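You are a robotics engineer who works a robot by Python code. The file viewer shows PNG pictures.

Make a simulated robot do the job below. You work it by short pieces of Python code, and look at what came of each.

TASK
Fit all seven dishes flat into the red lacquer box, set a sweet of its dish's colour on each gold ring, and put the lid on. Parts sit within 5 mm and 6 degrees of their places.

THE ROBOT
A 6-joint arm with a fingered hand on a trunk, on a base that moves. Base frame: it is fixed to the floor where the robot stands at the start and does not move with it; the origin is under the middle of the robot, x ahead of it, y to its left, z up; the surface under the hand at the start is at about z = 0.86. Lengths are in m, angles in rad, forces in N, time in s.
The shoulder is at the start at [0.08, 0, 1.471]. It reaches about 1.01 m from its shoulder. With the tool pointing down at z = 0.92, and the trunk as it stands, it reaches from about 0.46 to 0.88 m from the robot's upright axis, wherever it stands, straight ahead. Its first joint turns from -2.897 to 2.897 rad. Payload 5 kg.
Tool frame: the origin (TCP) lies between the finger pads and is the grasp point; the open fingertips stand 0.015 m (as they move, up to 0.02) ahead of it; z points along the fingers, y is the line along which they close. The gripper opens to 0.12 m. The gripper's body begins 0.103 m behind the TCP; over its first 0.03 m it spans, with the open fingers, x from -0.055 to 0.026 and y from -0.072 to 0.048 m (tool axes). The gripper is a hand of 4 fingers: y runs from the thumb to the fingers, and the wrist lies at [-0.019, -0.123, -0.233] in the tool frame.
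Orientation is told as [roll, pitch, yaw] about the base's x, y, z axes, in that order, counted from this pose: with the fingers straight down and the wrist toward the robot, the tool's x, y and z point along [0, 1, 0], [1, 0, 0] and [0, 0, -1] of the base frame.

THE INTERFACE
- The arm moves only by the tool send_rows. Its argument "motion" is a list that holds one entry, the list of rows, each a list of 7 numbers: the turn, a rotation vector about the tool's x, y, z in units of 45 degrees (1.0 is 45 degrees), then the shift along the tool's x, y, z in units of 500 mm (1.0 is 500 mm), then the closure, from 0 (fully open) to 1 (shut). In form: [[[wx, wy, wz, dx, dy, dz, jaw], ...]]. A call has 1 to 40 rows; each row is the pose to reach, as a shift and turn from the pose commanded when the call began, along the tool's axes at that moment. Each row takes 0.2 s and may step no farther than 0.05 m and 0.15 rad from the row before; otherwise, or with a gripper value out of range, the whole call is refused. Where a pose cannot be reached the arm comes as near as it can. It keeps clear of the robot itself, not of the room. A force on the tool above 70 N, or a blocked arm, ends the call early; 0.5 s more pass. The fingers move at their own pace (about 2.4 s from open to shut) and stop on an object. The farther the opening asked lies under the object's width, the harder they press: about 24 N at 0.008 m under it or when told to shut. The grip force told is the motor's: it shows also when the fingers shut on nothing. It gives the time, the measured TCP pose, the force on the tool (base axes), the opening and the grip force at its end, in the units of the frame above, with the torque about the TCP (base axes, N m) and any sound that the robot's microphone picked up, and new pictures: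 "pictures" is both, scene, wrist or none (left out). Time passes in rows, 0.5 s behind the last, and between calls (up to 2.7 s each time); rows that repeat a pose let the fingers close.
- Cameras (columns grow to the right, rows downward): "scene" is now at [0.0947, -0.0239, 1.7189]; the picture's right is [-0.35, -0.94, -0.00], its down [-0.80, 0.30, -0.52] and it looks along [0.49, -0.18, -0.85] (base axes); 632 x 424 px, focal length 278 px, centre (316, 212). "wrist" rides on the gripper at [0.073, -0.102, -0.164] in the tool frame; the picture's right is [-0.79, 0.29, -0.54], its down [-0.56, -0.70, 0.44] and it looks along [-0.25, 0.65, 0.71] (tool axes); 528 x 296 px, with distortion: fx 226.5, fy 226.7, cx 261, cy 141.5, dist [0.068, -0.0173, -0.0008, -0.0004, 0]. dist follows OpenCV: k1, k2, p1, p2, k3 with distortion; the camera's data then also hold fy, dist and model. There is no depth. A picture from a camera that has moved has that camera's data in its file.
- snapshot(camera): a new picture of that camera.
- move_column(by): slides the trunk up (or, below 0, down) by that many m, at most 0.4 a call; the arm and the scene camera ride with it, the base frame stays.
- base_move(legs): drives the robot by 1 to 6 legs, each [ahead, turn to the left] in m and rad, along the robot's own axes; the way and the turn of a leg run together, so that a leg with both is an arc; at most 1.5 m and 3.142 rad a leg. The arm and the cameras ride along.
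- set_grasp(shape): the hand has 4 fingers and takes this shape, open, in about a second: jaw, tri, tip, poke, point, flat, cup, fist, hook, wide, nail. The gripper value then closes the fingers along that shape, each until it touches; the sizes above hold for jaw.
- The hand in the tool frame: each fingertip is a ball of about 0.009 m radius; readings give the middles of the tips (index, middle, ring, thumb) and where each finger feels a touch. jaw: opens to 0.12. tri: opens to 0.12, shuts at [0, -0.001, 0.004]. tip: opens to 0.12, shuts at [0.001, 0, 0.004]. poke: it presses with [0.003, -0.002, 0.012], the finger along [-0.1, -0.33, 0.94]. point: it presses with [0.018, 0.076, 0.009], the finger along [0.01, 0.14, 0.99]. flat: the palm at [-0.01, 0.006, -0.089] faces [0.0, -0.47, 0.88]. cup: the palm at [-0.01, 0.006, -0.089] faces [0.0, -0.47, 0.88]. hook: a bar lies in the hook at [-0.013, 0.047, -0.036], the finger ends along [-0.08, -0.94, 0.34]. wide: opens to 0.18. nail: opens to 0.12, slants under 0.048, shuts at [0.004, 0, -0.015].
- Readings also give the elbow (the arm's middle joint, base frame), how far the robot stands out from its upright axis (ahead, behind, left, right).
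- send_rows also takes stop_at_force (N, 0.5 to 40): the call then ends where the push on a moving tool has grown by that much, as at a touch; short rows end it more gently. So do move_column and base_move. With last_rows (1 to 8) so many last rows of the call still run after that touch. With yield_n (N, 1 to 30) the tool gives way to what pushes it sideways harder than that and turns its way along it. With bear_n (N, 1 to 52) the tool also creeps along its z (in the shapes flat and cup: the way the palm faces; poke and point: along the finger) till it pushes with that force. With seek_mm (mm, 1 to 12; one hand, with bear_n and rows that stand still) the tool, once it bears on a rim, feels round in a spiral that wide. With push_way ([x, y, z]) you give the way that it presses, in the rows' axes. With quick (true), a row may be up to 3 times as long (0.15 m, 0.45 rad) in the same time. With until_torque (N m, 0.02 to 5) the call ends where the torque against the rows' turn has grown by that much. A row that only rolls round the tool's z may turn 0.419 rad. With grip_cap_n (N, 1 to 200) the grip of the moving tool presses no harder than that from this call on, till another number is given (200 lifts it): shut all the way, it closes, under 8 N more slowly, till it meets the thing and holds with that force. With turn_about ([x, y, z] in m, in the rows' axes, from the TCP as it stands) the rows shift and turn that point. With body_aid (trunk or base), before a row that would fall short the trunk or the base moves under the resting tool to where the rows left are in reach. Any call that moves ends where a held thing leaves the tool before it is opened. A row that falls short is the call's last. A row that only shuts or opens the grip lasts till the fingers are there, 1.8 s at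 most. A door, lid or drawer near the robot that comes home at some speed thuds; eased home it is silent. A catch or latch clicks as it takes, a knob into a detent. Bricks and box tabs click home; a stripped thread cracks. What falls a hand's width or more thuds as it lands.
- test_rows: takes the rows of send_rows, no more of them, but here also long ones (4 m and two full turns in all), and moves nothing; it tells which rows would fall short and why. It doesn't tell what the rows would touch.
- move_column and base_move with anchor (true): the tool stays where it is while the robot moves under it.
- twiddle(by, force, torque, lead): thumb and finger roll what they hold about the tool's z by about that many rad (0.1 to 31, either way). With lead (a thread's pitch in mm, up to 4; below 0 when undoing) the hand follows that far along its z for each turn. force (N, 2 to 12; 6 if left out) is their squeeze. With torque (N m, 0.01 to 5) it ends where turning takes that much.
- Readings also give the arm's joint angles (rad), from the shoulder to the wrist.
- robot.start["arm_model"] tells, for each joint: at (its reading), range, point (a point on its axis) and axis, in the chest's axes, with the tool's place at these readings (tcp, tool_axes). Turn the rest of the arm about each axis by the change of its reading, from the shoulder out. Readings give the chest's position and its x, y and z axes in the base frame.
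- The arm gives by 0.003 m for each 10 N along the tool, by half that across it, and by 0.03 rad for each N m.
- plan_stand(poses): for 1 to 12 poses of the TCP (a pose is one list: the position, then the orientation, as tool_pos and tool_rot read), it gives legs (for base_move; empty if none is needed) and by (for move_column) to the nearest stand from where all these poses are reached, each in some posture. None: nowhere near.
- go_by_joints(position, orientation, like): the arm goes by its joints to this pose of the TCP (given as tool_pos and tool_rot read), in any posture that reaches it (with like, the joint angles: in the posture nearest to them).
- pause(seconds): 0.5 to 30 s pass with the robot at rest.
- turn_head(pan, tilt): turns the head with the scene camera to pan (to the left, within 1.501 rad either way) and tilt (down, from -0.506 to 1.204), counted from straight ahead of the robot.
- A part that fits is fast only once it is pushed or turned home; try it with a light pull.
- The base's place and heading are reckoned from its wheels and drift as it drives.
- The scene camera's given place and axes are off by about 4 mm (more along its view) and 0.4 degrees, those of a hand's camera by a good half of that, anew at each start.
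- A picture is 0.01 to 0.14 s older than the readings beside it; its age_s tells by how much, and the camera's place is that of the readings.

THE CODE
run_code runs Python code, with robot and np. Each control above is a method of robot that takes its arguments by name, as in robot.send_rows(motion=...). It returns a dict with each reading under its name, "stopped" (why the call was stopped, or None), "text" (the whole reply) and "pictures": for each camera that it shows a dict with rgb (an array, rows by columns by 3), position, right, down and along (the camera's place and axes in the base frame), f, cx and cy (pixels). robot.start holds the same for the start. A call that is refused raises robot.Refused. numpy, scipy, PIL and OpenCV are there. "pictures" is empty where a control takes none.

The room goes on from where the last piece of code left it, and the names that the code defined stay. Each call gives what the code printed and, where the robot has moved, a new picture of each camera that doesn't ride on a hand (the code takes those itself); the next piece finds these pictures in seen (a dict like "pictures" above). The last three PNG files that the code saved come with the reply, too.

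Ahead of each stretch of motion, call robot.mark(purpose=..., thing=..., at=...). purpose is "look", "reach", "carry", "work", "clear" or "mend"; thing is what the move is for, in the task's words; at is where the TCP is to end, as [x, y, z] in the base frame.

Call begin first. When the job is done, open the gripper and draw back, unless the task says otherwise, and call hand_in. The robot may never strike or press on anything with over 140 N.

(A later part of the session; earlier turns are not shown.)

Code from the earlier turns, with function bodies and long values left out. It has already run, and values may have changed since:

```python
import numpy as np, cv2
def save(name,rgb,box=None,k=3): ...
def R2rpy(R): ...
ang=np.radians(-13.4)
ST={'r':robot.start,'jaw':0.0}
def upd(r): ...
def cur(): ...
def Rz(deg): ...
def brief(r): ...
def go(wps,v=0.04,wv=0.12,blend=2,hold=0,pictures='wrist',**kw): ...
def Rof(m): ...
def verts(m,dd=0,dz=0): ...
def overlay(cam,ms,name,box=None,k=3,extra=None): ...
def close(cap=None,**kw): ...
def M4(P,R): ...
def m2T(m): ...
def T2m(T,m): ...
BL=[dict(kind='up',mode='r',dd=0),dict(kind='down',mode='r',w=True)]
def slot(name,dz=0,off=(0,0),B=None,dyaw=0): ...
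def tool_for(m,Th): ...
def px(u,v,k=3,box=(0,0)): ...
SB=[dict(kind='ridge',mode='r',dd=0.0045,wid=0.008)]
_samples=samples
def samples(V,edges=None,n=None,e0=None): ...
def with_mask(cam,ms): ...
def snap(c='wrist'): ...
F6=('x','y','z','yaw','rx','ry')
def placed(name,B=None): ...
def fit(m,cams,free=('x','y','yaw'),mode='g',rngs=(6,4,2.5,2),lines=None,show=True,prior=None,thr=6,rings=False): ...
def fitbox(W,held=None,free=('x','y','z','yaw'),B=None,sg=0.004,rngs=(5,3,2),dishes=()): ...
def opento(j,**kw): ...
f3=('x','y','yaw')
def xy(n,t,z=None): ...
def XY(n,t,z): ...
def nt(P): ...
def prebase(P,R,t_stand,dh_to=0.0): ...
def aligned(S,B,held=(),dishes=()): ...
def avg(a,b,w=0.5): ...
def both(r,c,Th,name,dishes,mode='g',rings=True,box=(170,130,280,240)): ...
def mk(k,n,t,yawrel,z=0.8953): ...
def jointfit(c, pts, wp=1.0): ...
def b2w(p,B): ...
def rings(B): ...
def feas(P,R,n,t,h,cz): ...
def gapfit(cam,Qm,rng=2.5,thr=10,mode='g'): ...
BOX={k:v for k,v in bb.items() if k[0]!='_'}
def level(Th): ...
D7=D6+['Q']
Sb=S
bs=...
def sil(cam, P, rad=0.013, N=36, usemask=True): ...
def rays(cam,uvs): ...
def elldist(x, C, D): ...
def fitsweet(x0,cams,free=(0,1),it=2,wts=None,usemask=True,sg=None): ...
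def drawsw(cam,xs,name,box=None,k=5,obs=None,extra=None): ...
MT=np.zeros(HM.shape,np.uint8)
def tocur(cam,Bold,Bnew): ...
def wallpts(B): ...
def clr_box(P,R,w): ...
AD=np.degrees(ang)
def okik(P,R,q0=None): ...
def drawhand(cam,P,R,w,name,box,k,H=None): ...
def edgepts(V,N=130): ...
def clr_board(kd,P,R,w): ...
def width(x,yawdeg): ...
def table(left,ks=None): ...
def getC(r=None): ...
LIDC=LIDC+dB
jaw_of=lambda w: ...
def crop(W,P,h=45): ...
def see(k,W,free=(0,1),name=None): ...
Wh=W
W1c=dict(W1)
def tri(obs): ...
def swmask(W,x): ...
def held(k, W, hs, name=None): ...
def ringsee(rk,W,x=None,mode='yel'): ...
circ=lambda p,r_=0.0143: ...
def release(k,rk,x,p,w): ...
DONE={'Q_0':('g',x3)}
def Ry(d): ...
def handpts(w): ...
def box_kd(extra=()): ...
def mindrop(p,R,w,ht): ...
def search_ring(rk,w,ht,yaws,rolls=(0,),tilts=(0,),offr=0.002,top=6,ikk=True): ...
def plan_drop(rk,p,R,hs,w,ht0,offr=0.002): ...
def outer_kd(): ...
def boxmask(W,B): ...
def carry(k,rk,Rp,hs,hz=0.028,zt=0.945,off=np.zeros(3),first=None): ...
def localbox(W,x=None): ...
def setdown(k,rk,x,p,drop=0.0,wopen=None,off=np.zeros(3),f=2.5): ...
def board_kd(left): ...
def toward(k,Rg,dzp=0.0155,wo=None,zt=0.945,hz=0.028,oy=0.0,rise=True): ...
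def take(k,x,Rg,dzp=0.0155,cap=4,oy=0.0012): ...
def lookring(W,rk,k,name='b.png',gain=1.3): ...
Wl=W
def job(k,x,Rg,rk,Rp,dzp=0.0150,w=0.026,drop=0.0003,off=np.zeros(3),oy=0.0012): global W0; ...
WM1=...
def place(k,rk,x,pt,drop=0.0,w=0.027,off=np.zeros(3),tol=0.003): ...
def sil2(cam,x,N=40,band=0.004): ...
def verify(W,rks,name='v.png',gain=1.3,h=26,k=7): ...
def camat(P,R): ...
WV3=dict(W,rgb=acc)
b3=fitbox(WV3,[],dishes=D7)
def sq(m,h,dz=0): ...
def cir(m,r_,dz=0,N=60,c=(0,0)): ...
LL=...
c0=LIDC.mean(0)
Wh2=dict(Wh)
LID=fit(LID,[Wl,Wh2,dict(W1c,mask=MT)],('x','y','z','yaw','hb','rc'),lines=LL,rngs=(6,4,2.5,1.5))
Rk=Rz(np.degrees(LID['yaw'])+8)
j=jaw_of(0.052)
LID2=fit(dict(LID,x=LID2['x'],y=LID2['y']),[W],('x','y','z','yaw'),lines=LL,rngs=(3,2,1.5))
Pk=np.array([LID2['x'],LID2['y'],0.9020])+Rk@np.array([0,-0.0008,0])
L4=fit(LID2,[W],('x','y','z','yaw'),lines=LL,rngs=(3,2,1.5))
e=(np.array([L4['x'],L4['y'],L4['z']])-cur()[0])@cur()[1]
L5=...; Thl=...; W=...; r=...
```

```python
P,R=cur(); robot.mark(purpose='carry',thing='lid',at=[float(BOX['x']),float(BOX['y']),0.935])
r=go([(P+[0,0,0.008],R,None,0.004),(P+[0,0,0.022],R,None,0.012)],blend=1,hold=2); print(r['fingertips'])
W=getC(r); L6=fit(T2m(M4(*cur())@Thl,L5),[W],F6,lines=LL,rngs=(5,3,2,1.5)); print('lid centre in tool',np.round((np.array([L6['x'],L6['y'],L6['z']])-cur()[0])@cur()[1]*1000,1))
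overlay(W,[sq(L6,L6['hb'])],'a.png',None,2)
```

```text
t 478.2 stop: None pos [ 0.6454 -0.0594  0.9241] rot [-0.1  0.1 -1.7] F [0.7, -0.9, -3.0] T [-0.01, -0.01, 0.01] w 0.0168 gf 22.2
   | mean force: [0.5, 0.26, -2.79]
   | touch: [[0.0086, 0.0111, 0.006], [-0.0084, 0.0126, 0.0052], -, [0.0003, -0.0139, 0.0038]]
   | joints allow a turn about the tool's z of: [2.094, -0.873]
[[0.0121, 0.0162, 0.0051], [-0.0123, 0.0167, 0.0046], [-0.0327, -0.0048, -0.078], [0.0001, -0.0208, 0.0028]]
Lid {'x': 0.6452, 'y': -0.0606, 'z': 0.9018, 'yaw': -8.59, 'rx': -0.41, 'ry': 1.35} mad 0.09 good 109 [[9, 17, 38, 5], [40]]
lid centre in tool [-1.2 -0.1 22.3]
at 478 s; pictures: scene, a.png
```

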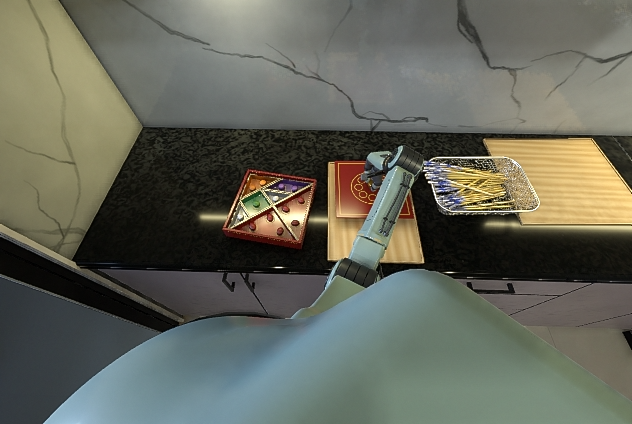

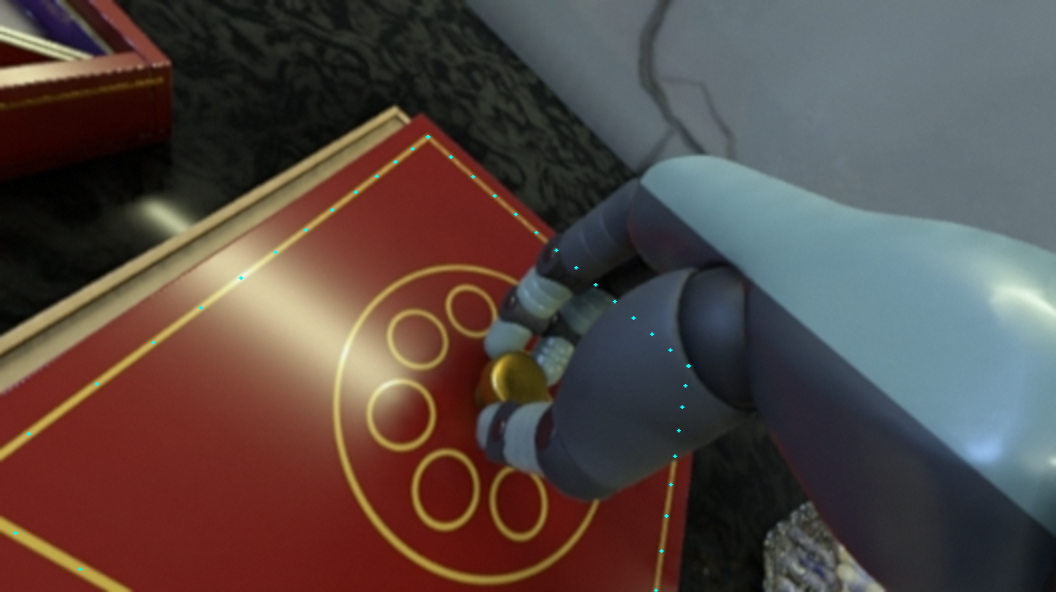

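```python
SBX=[seen['scene']]
Thl=np.linalg.inv(M4(*cur()))@m2T(L6)
def lidat(dz,off=(0,0,0),dyaw=0): return dict(LID,x=BOX['x']+off[0],y=BOX['y']+off[1],z=0.908+0.005+dz,yaw=np.radians(-18.6+dyaw),rx=np.radians(0.15),ry=np.radians(0.1))
Ph,Rh=tool_for(lidat(0.020),Thl); print(Ph,np.degrees(R2rpy(Rh))); P,R=cur()
d=Ph-P; d[2]=0; d/=np.linalg.norm(d)
r=go([(np.r_[(P+0.012*d)[:2],0.962],R,None,0.02),(np.r_[(Ph-0.04*d)[:2],0.964],Rh,None,0.032),(Ph,Rh,None,0.015)],blend=3,hold=2,pictures='both'); print(r['fingertips'])
W=getC(r); L7=fit(T2m(M4(*cur())@Thl,L6),[W],F6,lines=LL,rngs=(5,3,2,1.5)); print('lid centre in tool',np.round((np.array([L7['x'],L7['y'],L7['z']])-cur()[0])@cur()[1]*1000,1))
overlay(W,[sq(L7,L7['hb']),verts(BOX)],'a.png',None,2)
SL=dict(r['pictures']['scene']); SL['rgb']=np.mean([SL['rgb']]+[snap('scene')['rgb'] for i in range(5)],0)
save('s.png',SL['rgb'],(215,155,325,255),9)
```

```text
[0.62003625 0.29062572 0.95531571] [  0.29174867  -1.18963476 -11.68247839]
t 482.4 stop: None pos [0.6183 0.2908 0.9557] rot [  0.6  -0.8 -11.5] F [0.3, 0.1, -3.1] T [0.0, -0.06, -0.03] w 0.0173 gf 22.0
   | mean force: [-0.01, 0.45, -3.59]
   | touch: [[0.0073, 0.0111, 0.0063], [-0.0089, 0.0117, 0.005], -, [0.0001, -0.0136, 0.0045]]
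   | joints allow a turn about the tool's z of: [1.396, -2.094]
[[0.0109, 0.0152, 0.005], [-0.0123, 0.0167, 0.0046], [-0.0327, -0.0048, -0.078], [0.0001, -0.0208, 0.0028]]
Lid {'x': 0.6182, 'y': 0.2893, 'z': 0.9332, 'yaw': -19.64, 'rx': 0.31, 'ry': 0.74} mad 0.08 good 112 [[10, 17, 39, 6], [40]]
lid centre in tool [-1.8 -0.1 22.5]
at 482 s; pictures: scene, a.png, s.png
```

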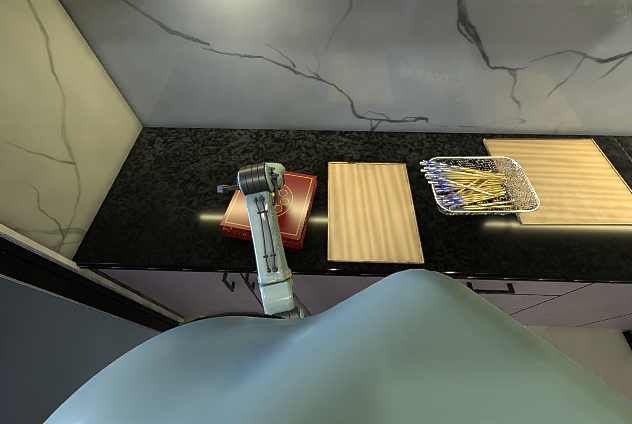

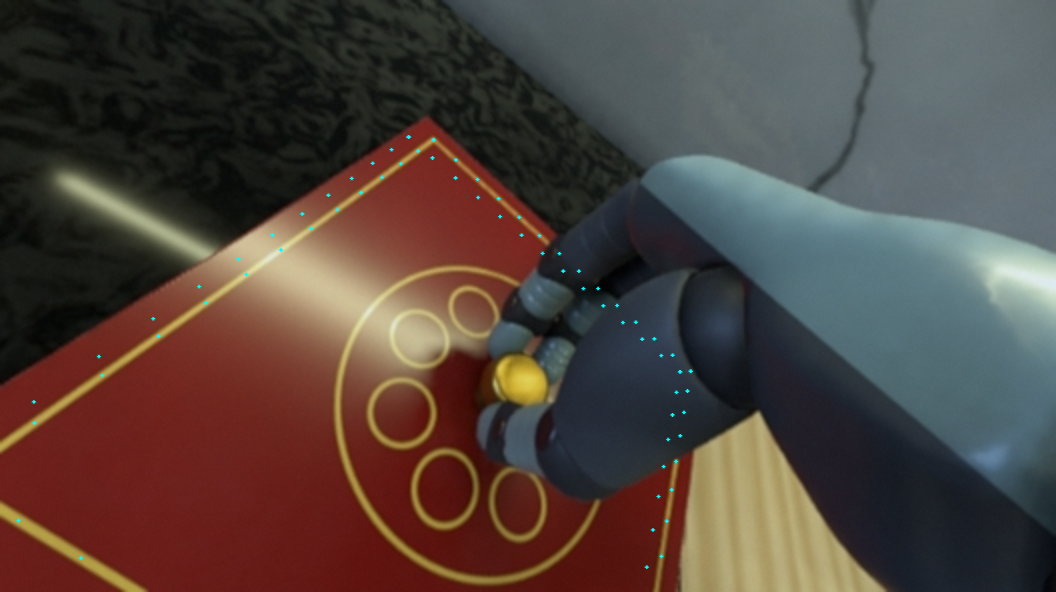

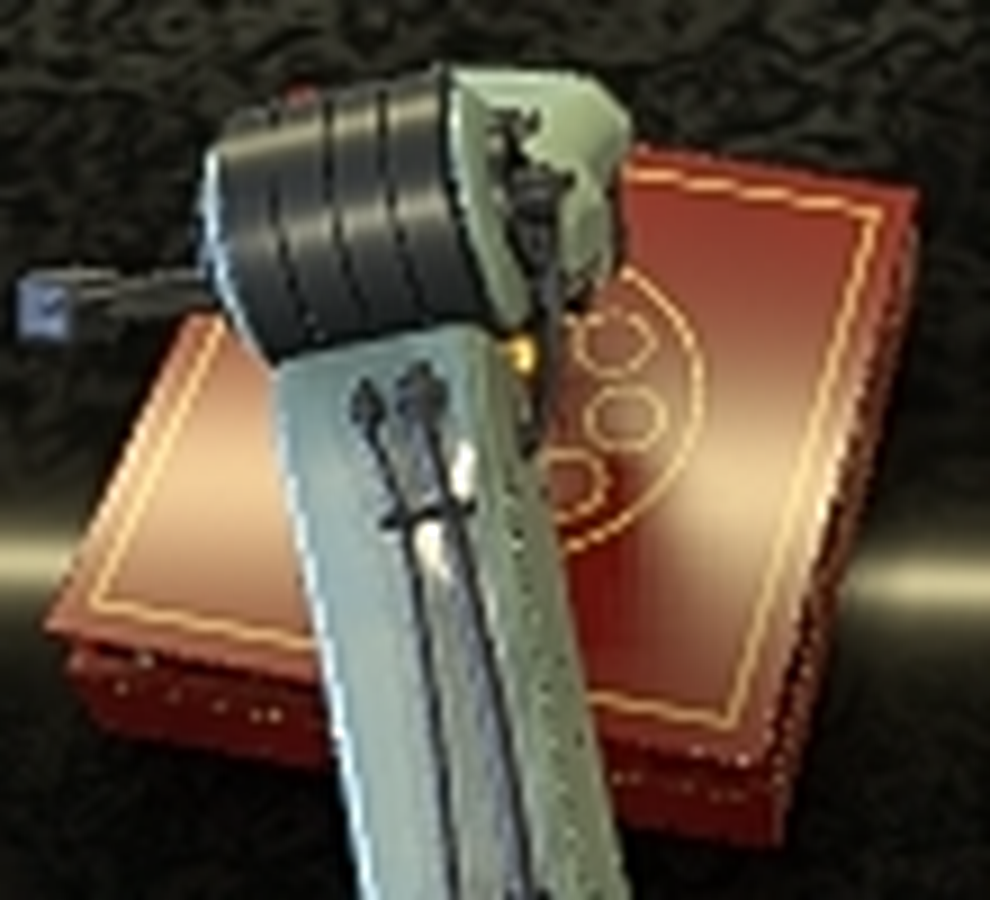

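```python
ls=[dict(SB[0],dd=0.0041)]+[dict(kind='ridge',mode='g',thr=25,fn=(lambda m,nm=nm:samples(verts(placed(nm,m))))) for nm in D7]
bs2=fit(dict(bs),[with_mask(SBX[0],[])],f3,lines=ls,rngs=(2,1.2)); print(SB)
bs3=fit(dict(bs),[with_mask(SBX[0],[])],f3,lines=ls[1:],rngs=(2,1.2))
bs4=fit(dict(bs),[with_mask(SBX[0],[])],f3,lines=ls[:1],rngs=(2,1.2))
print('cam move',np.round((SL['position']-SBX[0]['position'])*1000,1),np.round((SL['along']-SBX[0]['along'])*1000,1))
Ms=np.zeros(SL['rgb'].shape[:2],np.uint8); cv2.fillPoly(Ms,[np.array([px(u,v,9,(215,155)) for u,v in [(190,130),(440,50),(640,60),(640,300),(570,330),(565,480),(650,900),(340,900),(255,380),(190,280)]]).round().astype(np.int32)],255)
Ls=fit(dict(L7,x=L7['x']+0.004,y=L7['y']-0.001,rx=L7['rx']-np.radians(.15),ry=L7['ry']-np.radians(.1)),[dict(SL,mask=Ms)],f3,lines=LL,rngs=(2.5,1.5,1.2))
print('scene: lid - box mm',np.round([(Ls['x']-bs2['x'])*1000,(Ls['y']-bs2['y'])*1000],1),'yaw',np.degrees(Ls['yaw']-bs2['yaw']))
print('wrist: lid - box mm',np.round([(L7['x']-BOX['x'])*1000,(L7['y']-BOX['y'])*1000],1),'yaw',np.degrees(L7['yaw'])+18.6)
# same comparison where the lid lay on the board, to see the bias between the two cameras
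Lb=fit(dict(LID2,x=LID2['x']+0.004),[with_mask(Sb,[])],f3,lines=LL,rngs=(2.5,1.5,1.2)); print('lid on board: scene - wrist',np.round([(Lb['x']-LID2['x'])*1000,(Lb['y']-LID2['y'])*1000],1),np.degrees(Lb['yaw']-LID2['yaw']),' box: scene - wrist',np.round([(bs2['x']-BOX['x'])*1000,(bs2['y']-BOX['y'])*1000],1))
overlay(SL,[sq(Ls,Ls['hb']),sq(Ls,0.1285),verts(bs2,0.001)],'s.png',(215,155,325,255),9)
```

```text
B {'x': 0.6248, 'y': 0.2884, 'yaw': -18.67} mad 0.25 good 486 [[56, 60, 60, 50], [24, 24, 12], [24, 24, 15], [24, 24, 21], [19, 24, 22, 22], [22, 19, 24], [22, 6, 16], [24, 24, 24, 0]]
[{'kind': 'ridge', 'mode': 'r', 'dd': 0.0045, 'wid': 0.008}]
B {'x': 0.624, 'y': 0.2875, 'yaw': -18.71} mad 0.39 good 268 [[24, 23, 10], [24, 24, 12], [24, 24, 24], [21, 24, 23, 22], [24, 19, 24], [13, 24, 15], [23, 19, 24, 18]]
B {'x': 0.625, 'y': 0.2888, 'yaw': -18.68} mad 0.12 good 203 [[54, 60, 60, 49]]
cam move [-0.2  0.3  0. ] [ 0.1 -0.1  0.1]
Lid {'x': 0.623, 'y': 0.2886, 'yaw': -19.74} mad 0.12 good 106 [[40, 16, 21, 19], [18]]
scene: lid - box mm [-1.8  0.2] yaw -1.074435225910186
wrist: lid - box mm [-1.9 -0.2] yaw -1.0449528763301323
Lid {'x': 0.6481, 'y': -0.0632, 'yaw': -9.7} mad 0.20 good 209 [[40, 40, 40, 40], [60]]
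lid on board: scene - wrist [ 3.8 -3.2] -0.2508371568968393  box: scene - wrist [ 4.6 -1.1]
at 482 s; pictures: s.png
```

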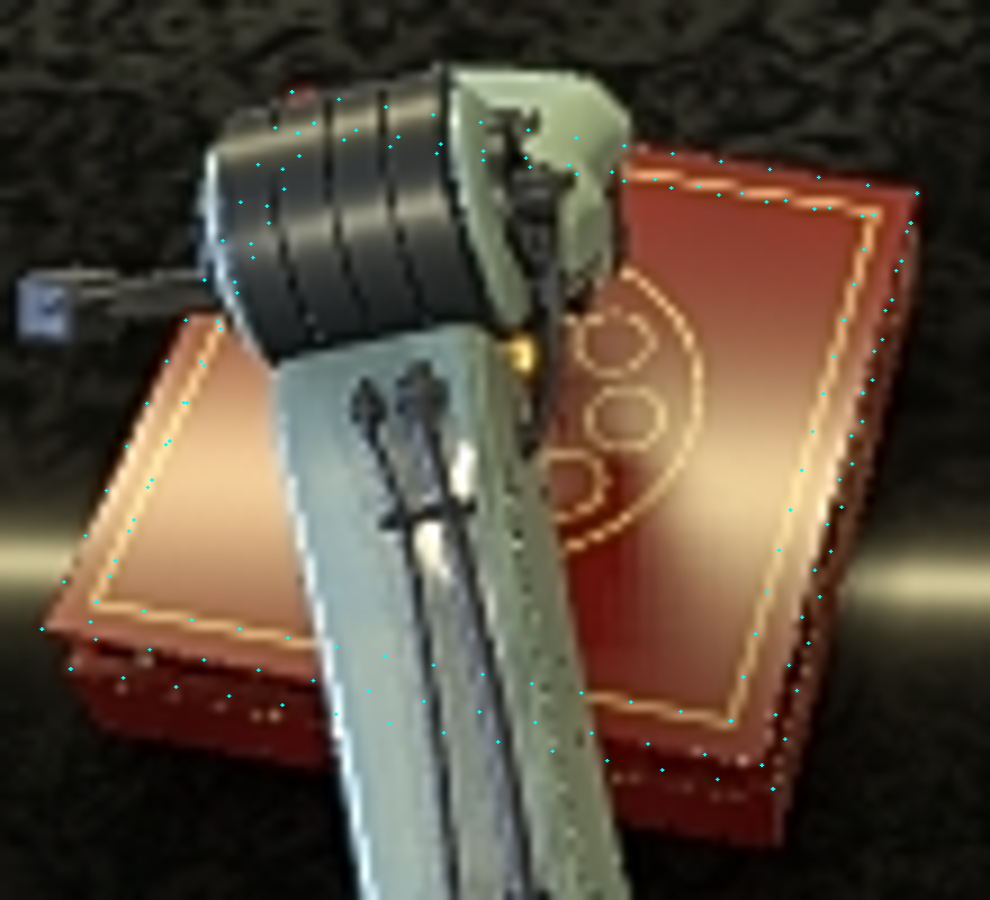

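```python
def lidcheck(r,L0):
    W=getC(r); L=fit(L0,[W],F6,lines=LL,rngs=(4,2,1.5))
    S_=dict(r['pictures']['scene']); S_['rgb']=np.mean([S_['rgb']]+[snap('scene')['rgb'] for i in range(3)],0)
    Ls=fit(dict(L,x=L['x']+0.0046,y=L['y']-0.001,rx=L['rx']-np.radians(.15),ry=L['ry']-np.radians(.1)),[dict(S_,mask=np.maximum(Ms,np.roll(Ms,5,0)))],f3,lines=LL,rngs=(2,1.2))
    es=np.array([Ls['x']-bs2['x'],Ls['y']-bs2['y'],np.degrees(Ls['yaw']-bs2['yaw'])]); ew=np.array([L['x']-BOX['x'],L['y']-BOX['y'],np.degrees(L['yaw'])+18.6])
    print('scene',np.round(es*[1000,1000,1],2),'wrist',np.round(ew*[1000,1000,1],2),'corner z',np.round(sq(L,0.127)[:,2],4),'in tool',np.round((np.array([L['x'],L['y'],L['z']])-cur()[0])@cur()[1]*1000,1))
    save('s.png',S_['rgb'],(215,155,325,255),9)
    return L,es,ew
Thl=np.linalg.inv(M4(*cur()))@m2T(L7)
P1,R1=tool_for(lidat(0.0105),Thl)
r=go([(P1,R1,None)],v=0.004,wv=0.01,blend=1,hold=2,stop_at_force=3,pictures='both')
L8,es,ew=lidcheck(r,T2m(M4(*cur())@Thl,L7))
```

```text
t 483.8 stop: None pos [0.6195 0.2905 0.9462] rot [  0.2  -1.7 -10.3] F [0.8, 0.8, -2.8] T [-0.01, -0.01, 0.01] w 0.0173 gf 21.7
   | mean force: [-0.06, 0.16, -3.72]
   | touch: [[0.0075, 0.0102, 0.0048], [-0.0082, 0.0116, 0.005], -, [0.0, -0.0134, 0.0042]]
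   | joints allow a turn about the tool's z of: [1.396, -2.094]
Lid {'x': 0.6198, 'y': 0.2894, 'z': 0.9236, 'yaw': -17.38, 'rx': 1.44, 'ry': 0.09} mad 0.07 good 109 [[9, 17, 38, 5], [40]]
Lid {'x': 0.6239, 'y': 0.2889, 'yaw': -17.68} mad 0.15 good 109 [[40, 15, 20, 19], [18]]
scene [-0.87  0.47  0.99] wrist [-0.4  -0.1   1.22] corner z [0.9206 0.9202 0.9266 0.927 ] in tool [-1.1 -0.2 22.6]
at 484 s; pictures: scene, s.png
```

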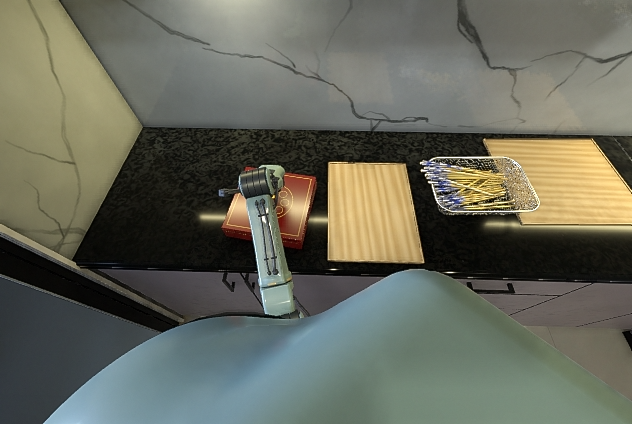

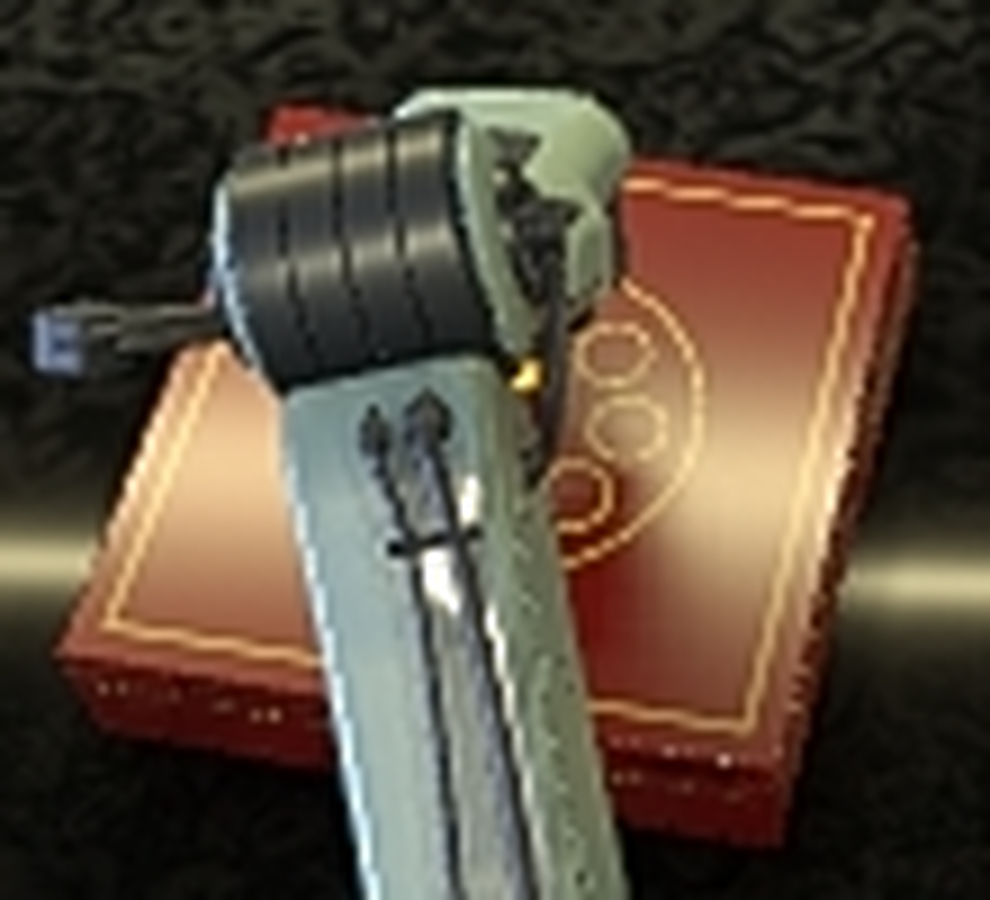

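```python
Thl=np.linalg.inv(M4(*cur()))@m2T(L8)
P1,R1=tool_for(dict(lidat(0.0078,(0.0002,-0.0002,0),0.25),rx=np.radians(0.3)),Thl); P2=P1+[0,0,-0.0105]
r=go([(P1,R1,None,0.002),(P2,R1,None,0.002)],wv=0.008,blend=1,hold=1,stop_at_force=3.5,pictures='both')
L9,es,ew=lidcheck(r,T2m(M4(*cur())@Thl,L8))
```

```text
t 486.4 stop: stopped in row 10: the force on the tool changed by as much as was asked; the commanded pose now lies on the row's line, as far along as the tool got pos [0.6206 0.2911 0.9369] rot [ -0.7  -1.5 -11.2] F [0.0, -0.3, -3.1] T [-0.02, -0.03, 0.04] w 0.0175 gf 21.6
   | touch: [[0.0075, 0.0108, 0.0046], [-0.0079, 0.0123, 0.0045], -, [0.0, -0.0144, 0.0041]]
   | joints allow a turn about the tool's z of: [1.396, -2.269]
   | stopped in row 10: the force on the tool changed by as much as was asked; the commanded pose now lies on the row's line, as far along as the tool got
Lid {'x': 0.6207, 'y': 0.2895, 'z': 0.9144, 'yaw': -18.38, 'rx': 0.19, 'ry': 0.08} mad 0.10 good 110 [[10, 17, 38, 5], [40]]
Lid {'x': 0.6242, 'y': 0.2885, 'yaw': -18.63} mad 0.17 good 109 [[40, 16, 20, 18], [18]]
scene [-0.58  0.06  0.04] wrist [0.52 0.07 0.22] corner z [0.9142 0.9138 0.9147 0.915 ] in tool [-1.2 -0.2 22.5]
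at 486 s; pictures: scene, s.png
```

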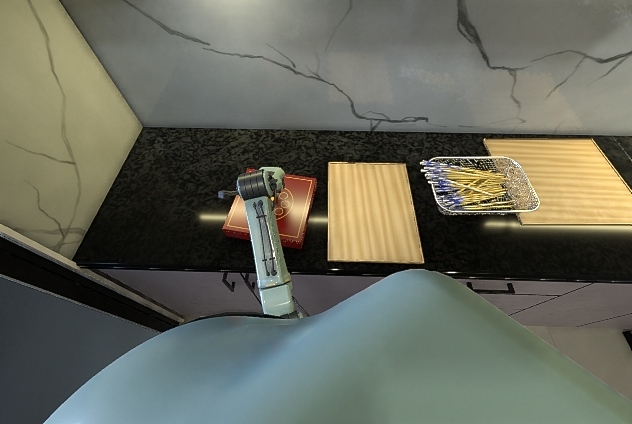

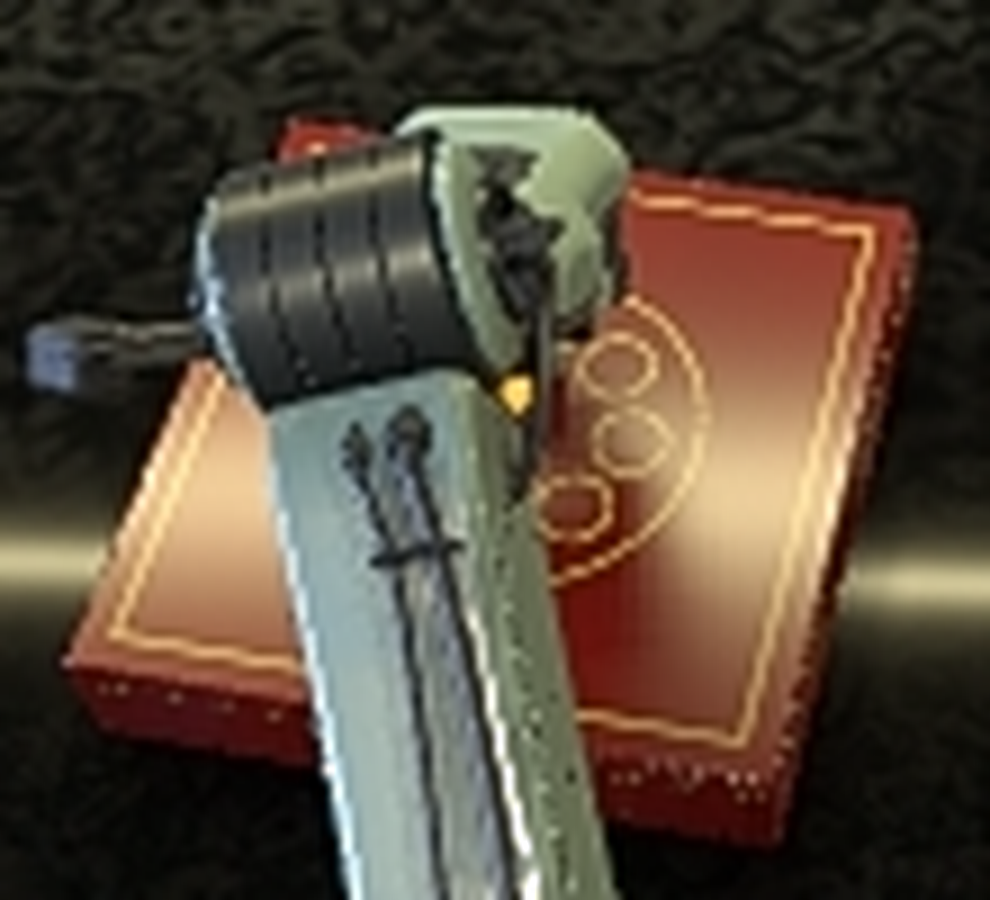

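```python
robot.mark(purpose='work',thing='lid',at=[float(v) for v in cur()[0]+[0,0,-0.002]])
r=upd(robot.send_rows(motion=[[[0,0,0,0,0,0,1.0]]*5],bear_n=8,pictures='both')); brief(r)
L10,es,ew=lidcheck(r,L9)
```

```text
t 487.5 stop: None pos [0.6207 0.2911 0.9366] rot [ -0.7  -1.7 -11.4] F [-1.9, 0.3, 4.3] T [0.0, 0.02, 0.0] w 0.0176 gf 21.7
   | mean force: [-0.86, 0.11, 3.13]
   | touch: [[0.0082, 0.0114, 0.0046], [-0.0082, 0.0123, 0.0059], -, [0.0008, -0.0144, 0.0033]]
   | joints allow a turn about the tool's z of: [1.396, -2.443]
Lid {'x': 0.6207, 'y': 0.2895, 'z': 0.9144, 'yaw': -18.53, 'rx': 0.22, 'ry': 0.09} mad 0.10 good 110 [[10, 17, 38, 5], [40]]
Lid {'x': 0.6243, 'y': 0.2884, 'yaw': -18.61} mad 0.15 good 109 [[40, 16, 20, 18], [18]]
scene [-0.49  0.02  0.05] wrist [0.52 0.07 0.07] corner z [0.9141 0.9137 0.9147 0.915 ] in tool [-1.3 -0.3 22.2]
at 488 s; pictures: scene, s.png
```

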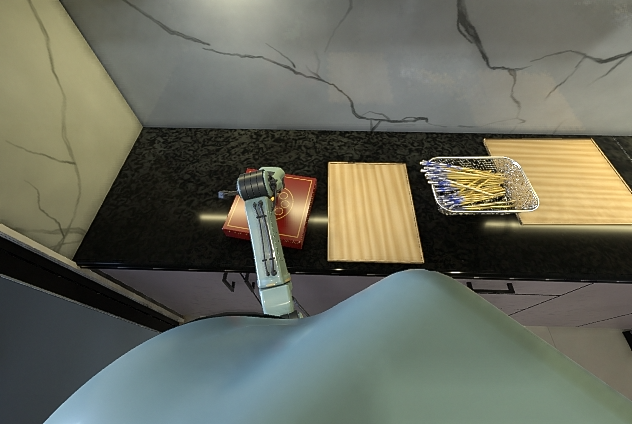

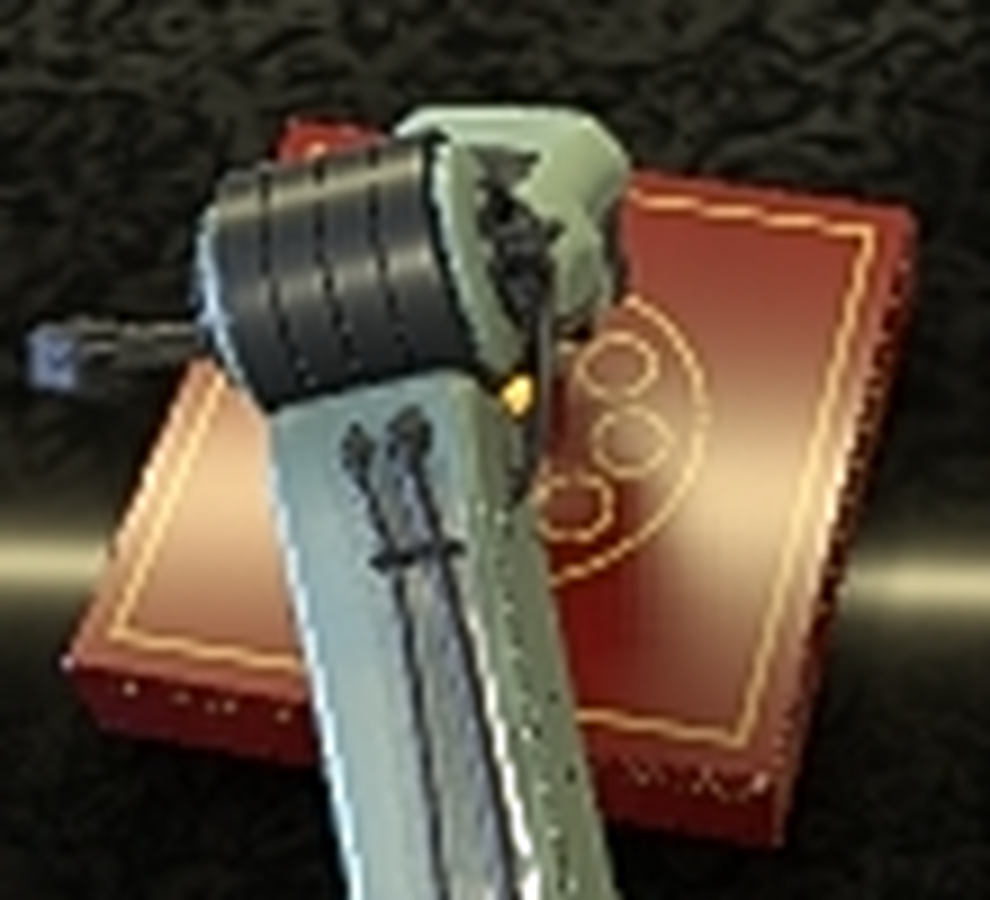

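```python
P,R=cur(); Pe=XY(0.47,0.17,1.01); Re=Rz(AD+20); print(okik(Pe,Re))
robot.mark(purpose='clear',thing='lid',at=[float(v) for v in Pe])
r=opento(jaw_of(0.046))
P,R=cur()
r=go([(P+[0,0,0.035],R,jaw_of(0.055),0.018),(P+xy(-0.03,-0.04,0.065),Rz(AD+3),0.35,0.035),(Pe,Re,0.0,0.04)],blend=2,hold=3,pictures='both')
W=getC(r); acc=np.mean([snap()['rgb'] for i in range(8)],0); WE=dict(W,rgb=acc)
S_=dict(r['pictures']['scene']); S_['rgb']=np.mean([S_['rgb']]+[snap('scene')['rgb'] for i in range(5)],0)
LE=fit(L10,[WE],F6,lines=LL,rngs=(5,3,2,1.5)); Ls=fit(dict(L10,x=L10['x']+0.004,y=L10['y']-0.001,rx=0,ry=0),[with_mask(S_,[])],f3,lines=LL,rngs=(2,1.2))
print('scene lid-box',np.round([(Ls['x']-bs2['x'])*1000,(Ls['y']-bs2['y'])*1000,np.degrees(Ls['yaw']-bs2['yaw'])],2))
save('s.png',S_['rgb'],(215,155,325,255),9); save('w.png',np.clip(acc*1.7,0,255),(60,0,340,170),5)
```

```text
(np.True_, array([ 1.28699159,  0.12803931,  0.        ,  2.20172005,  0.44541878,
       -1.80951128, -0.54674947]))
t 489.6 stop: None pos [0.6208 0.2921 0.9372] rot [ -0.7  -1.5 -11.4] F [-0.1, -0.6, -1.5] T [-0.02, -0.02, 0.0] w 0.0475 gf 0.1
   | mean force: [0.06, 0.09, -0.04]
   | joints allow a turn about the tool's z of: [1.396, -2.269]
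t 493.0 stop: None pos [0.4586 0.0989 1.0079] rot [-0.1  0.1 10.8] F [-0.4, 0.8, 0.1] T [-0.03, -0.01, -0.01] w 0.1182 gf 0.0
   | mean force: [0.08, 0.12, 0.11]
   | joints allow a turn about the tool's z of: [1.571, -0.524]
Lid {'x': 0.6211, 'y': 0.2898, 'z': 0.9156, 'yaw': -18.57, 'rx': 0.29, 'ry': 0.13} mad 0.01 good 172 [[40, 39, 0, 33], [60]]
Lid {'x': 0.6246, 'y': 0.2887, 'yaw': -18.61} mad 0.19 good 209 [[40, 40, 40, 40], [60]]
scene lid-box [-0.15  0.34  0.05]
at 493 s; pictures: scene, s.png, w.png
```

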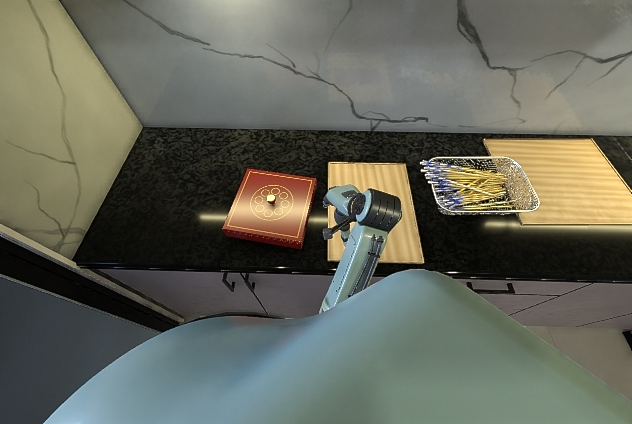

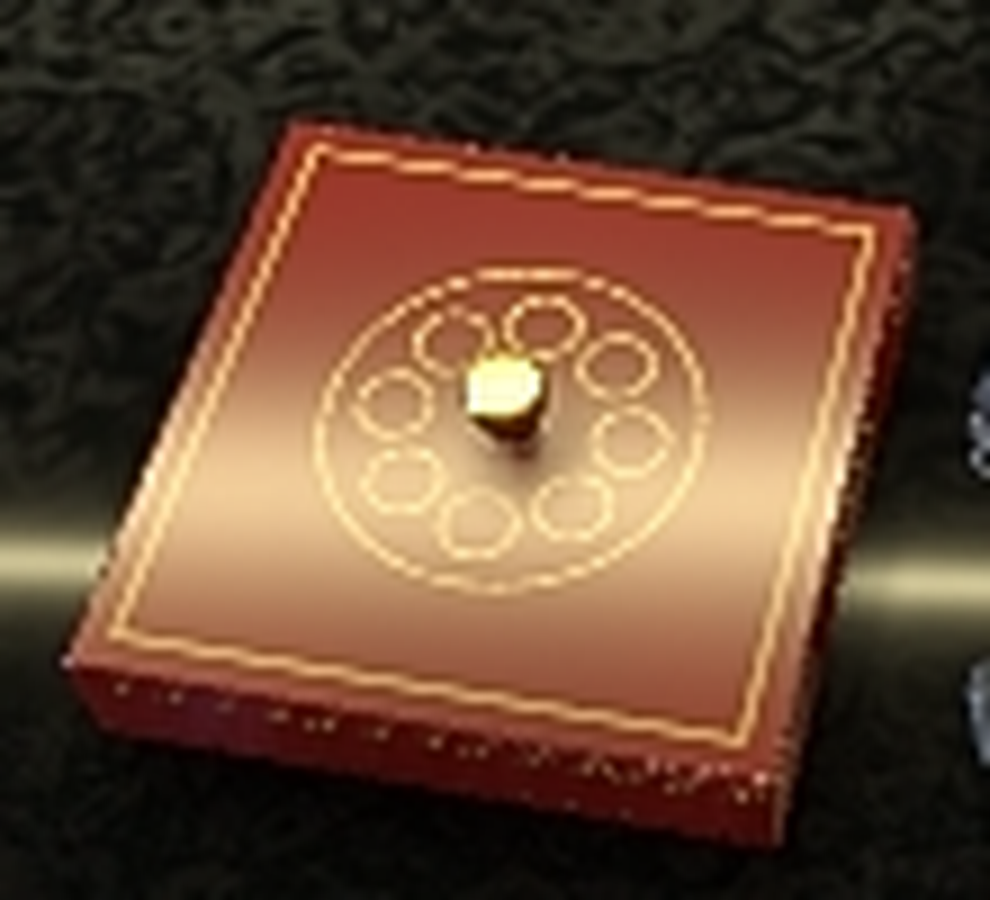

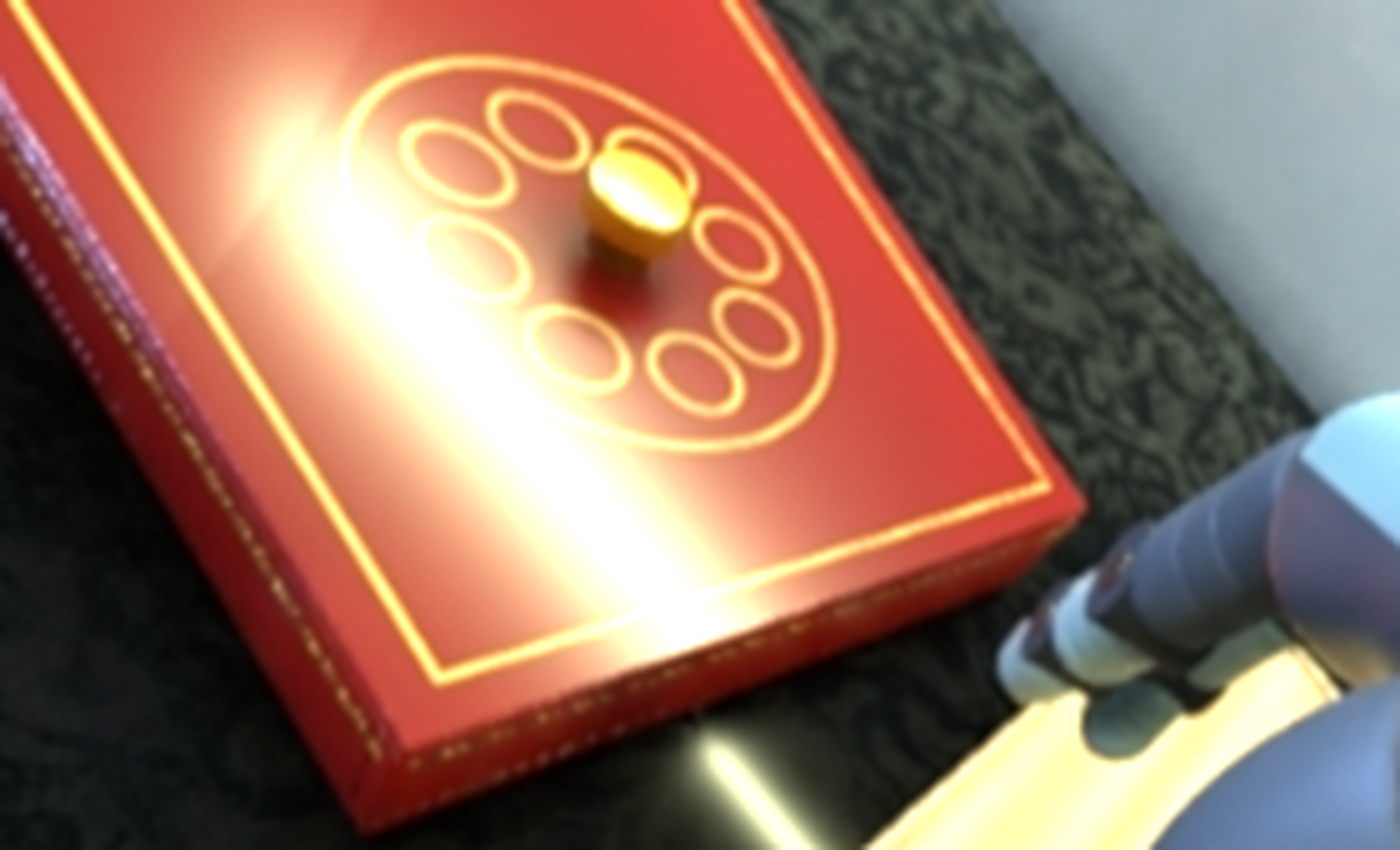

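Request:
hand_in()

```text
Handed in.
```

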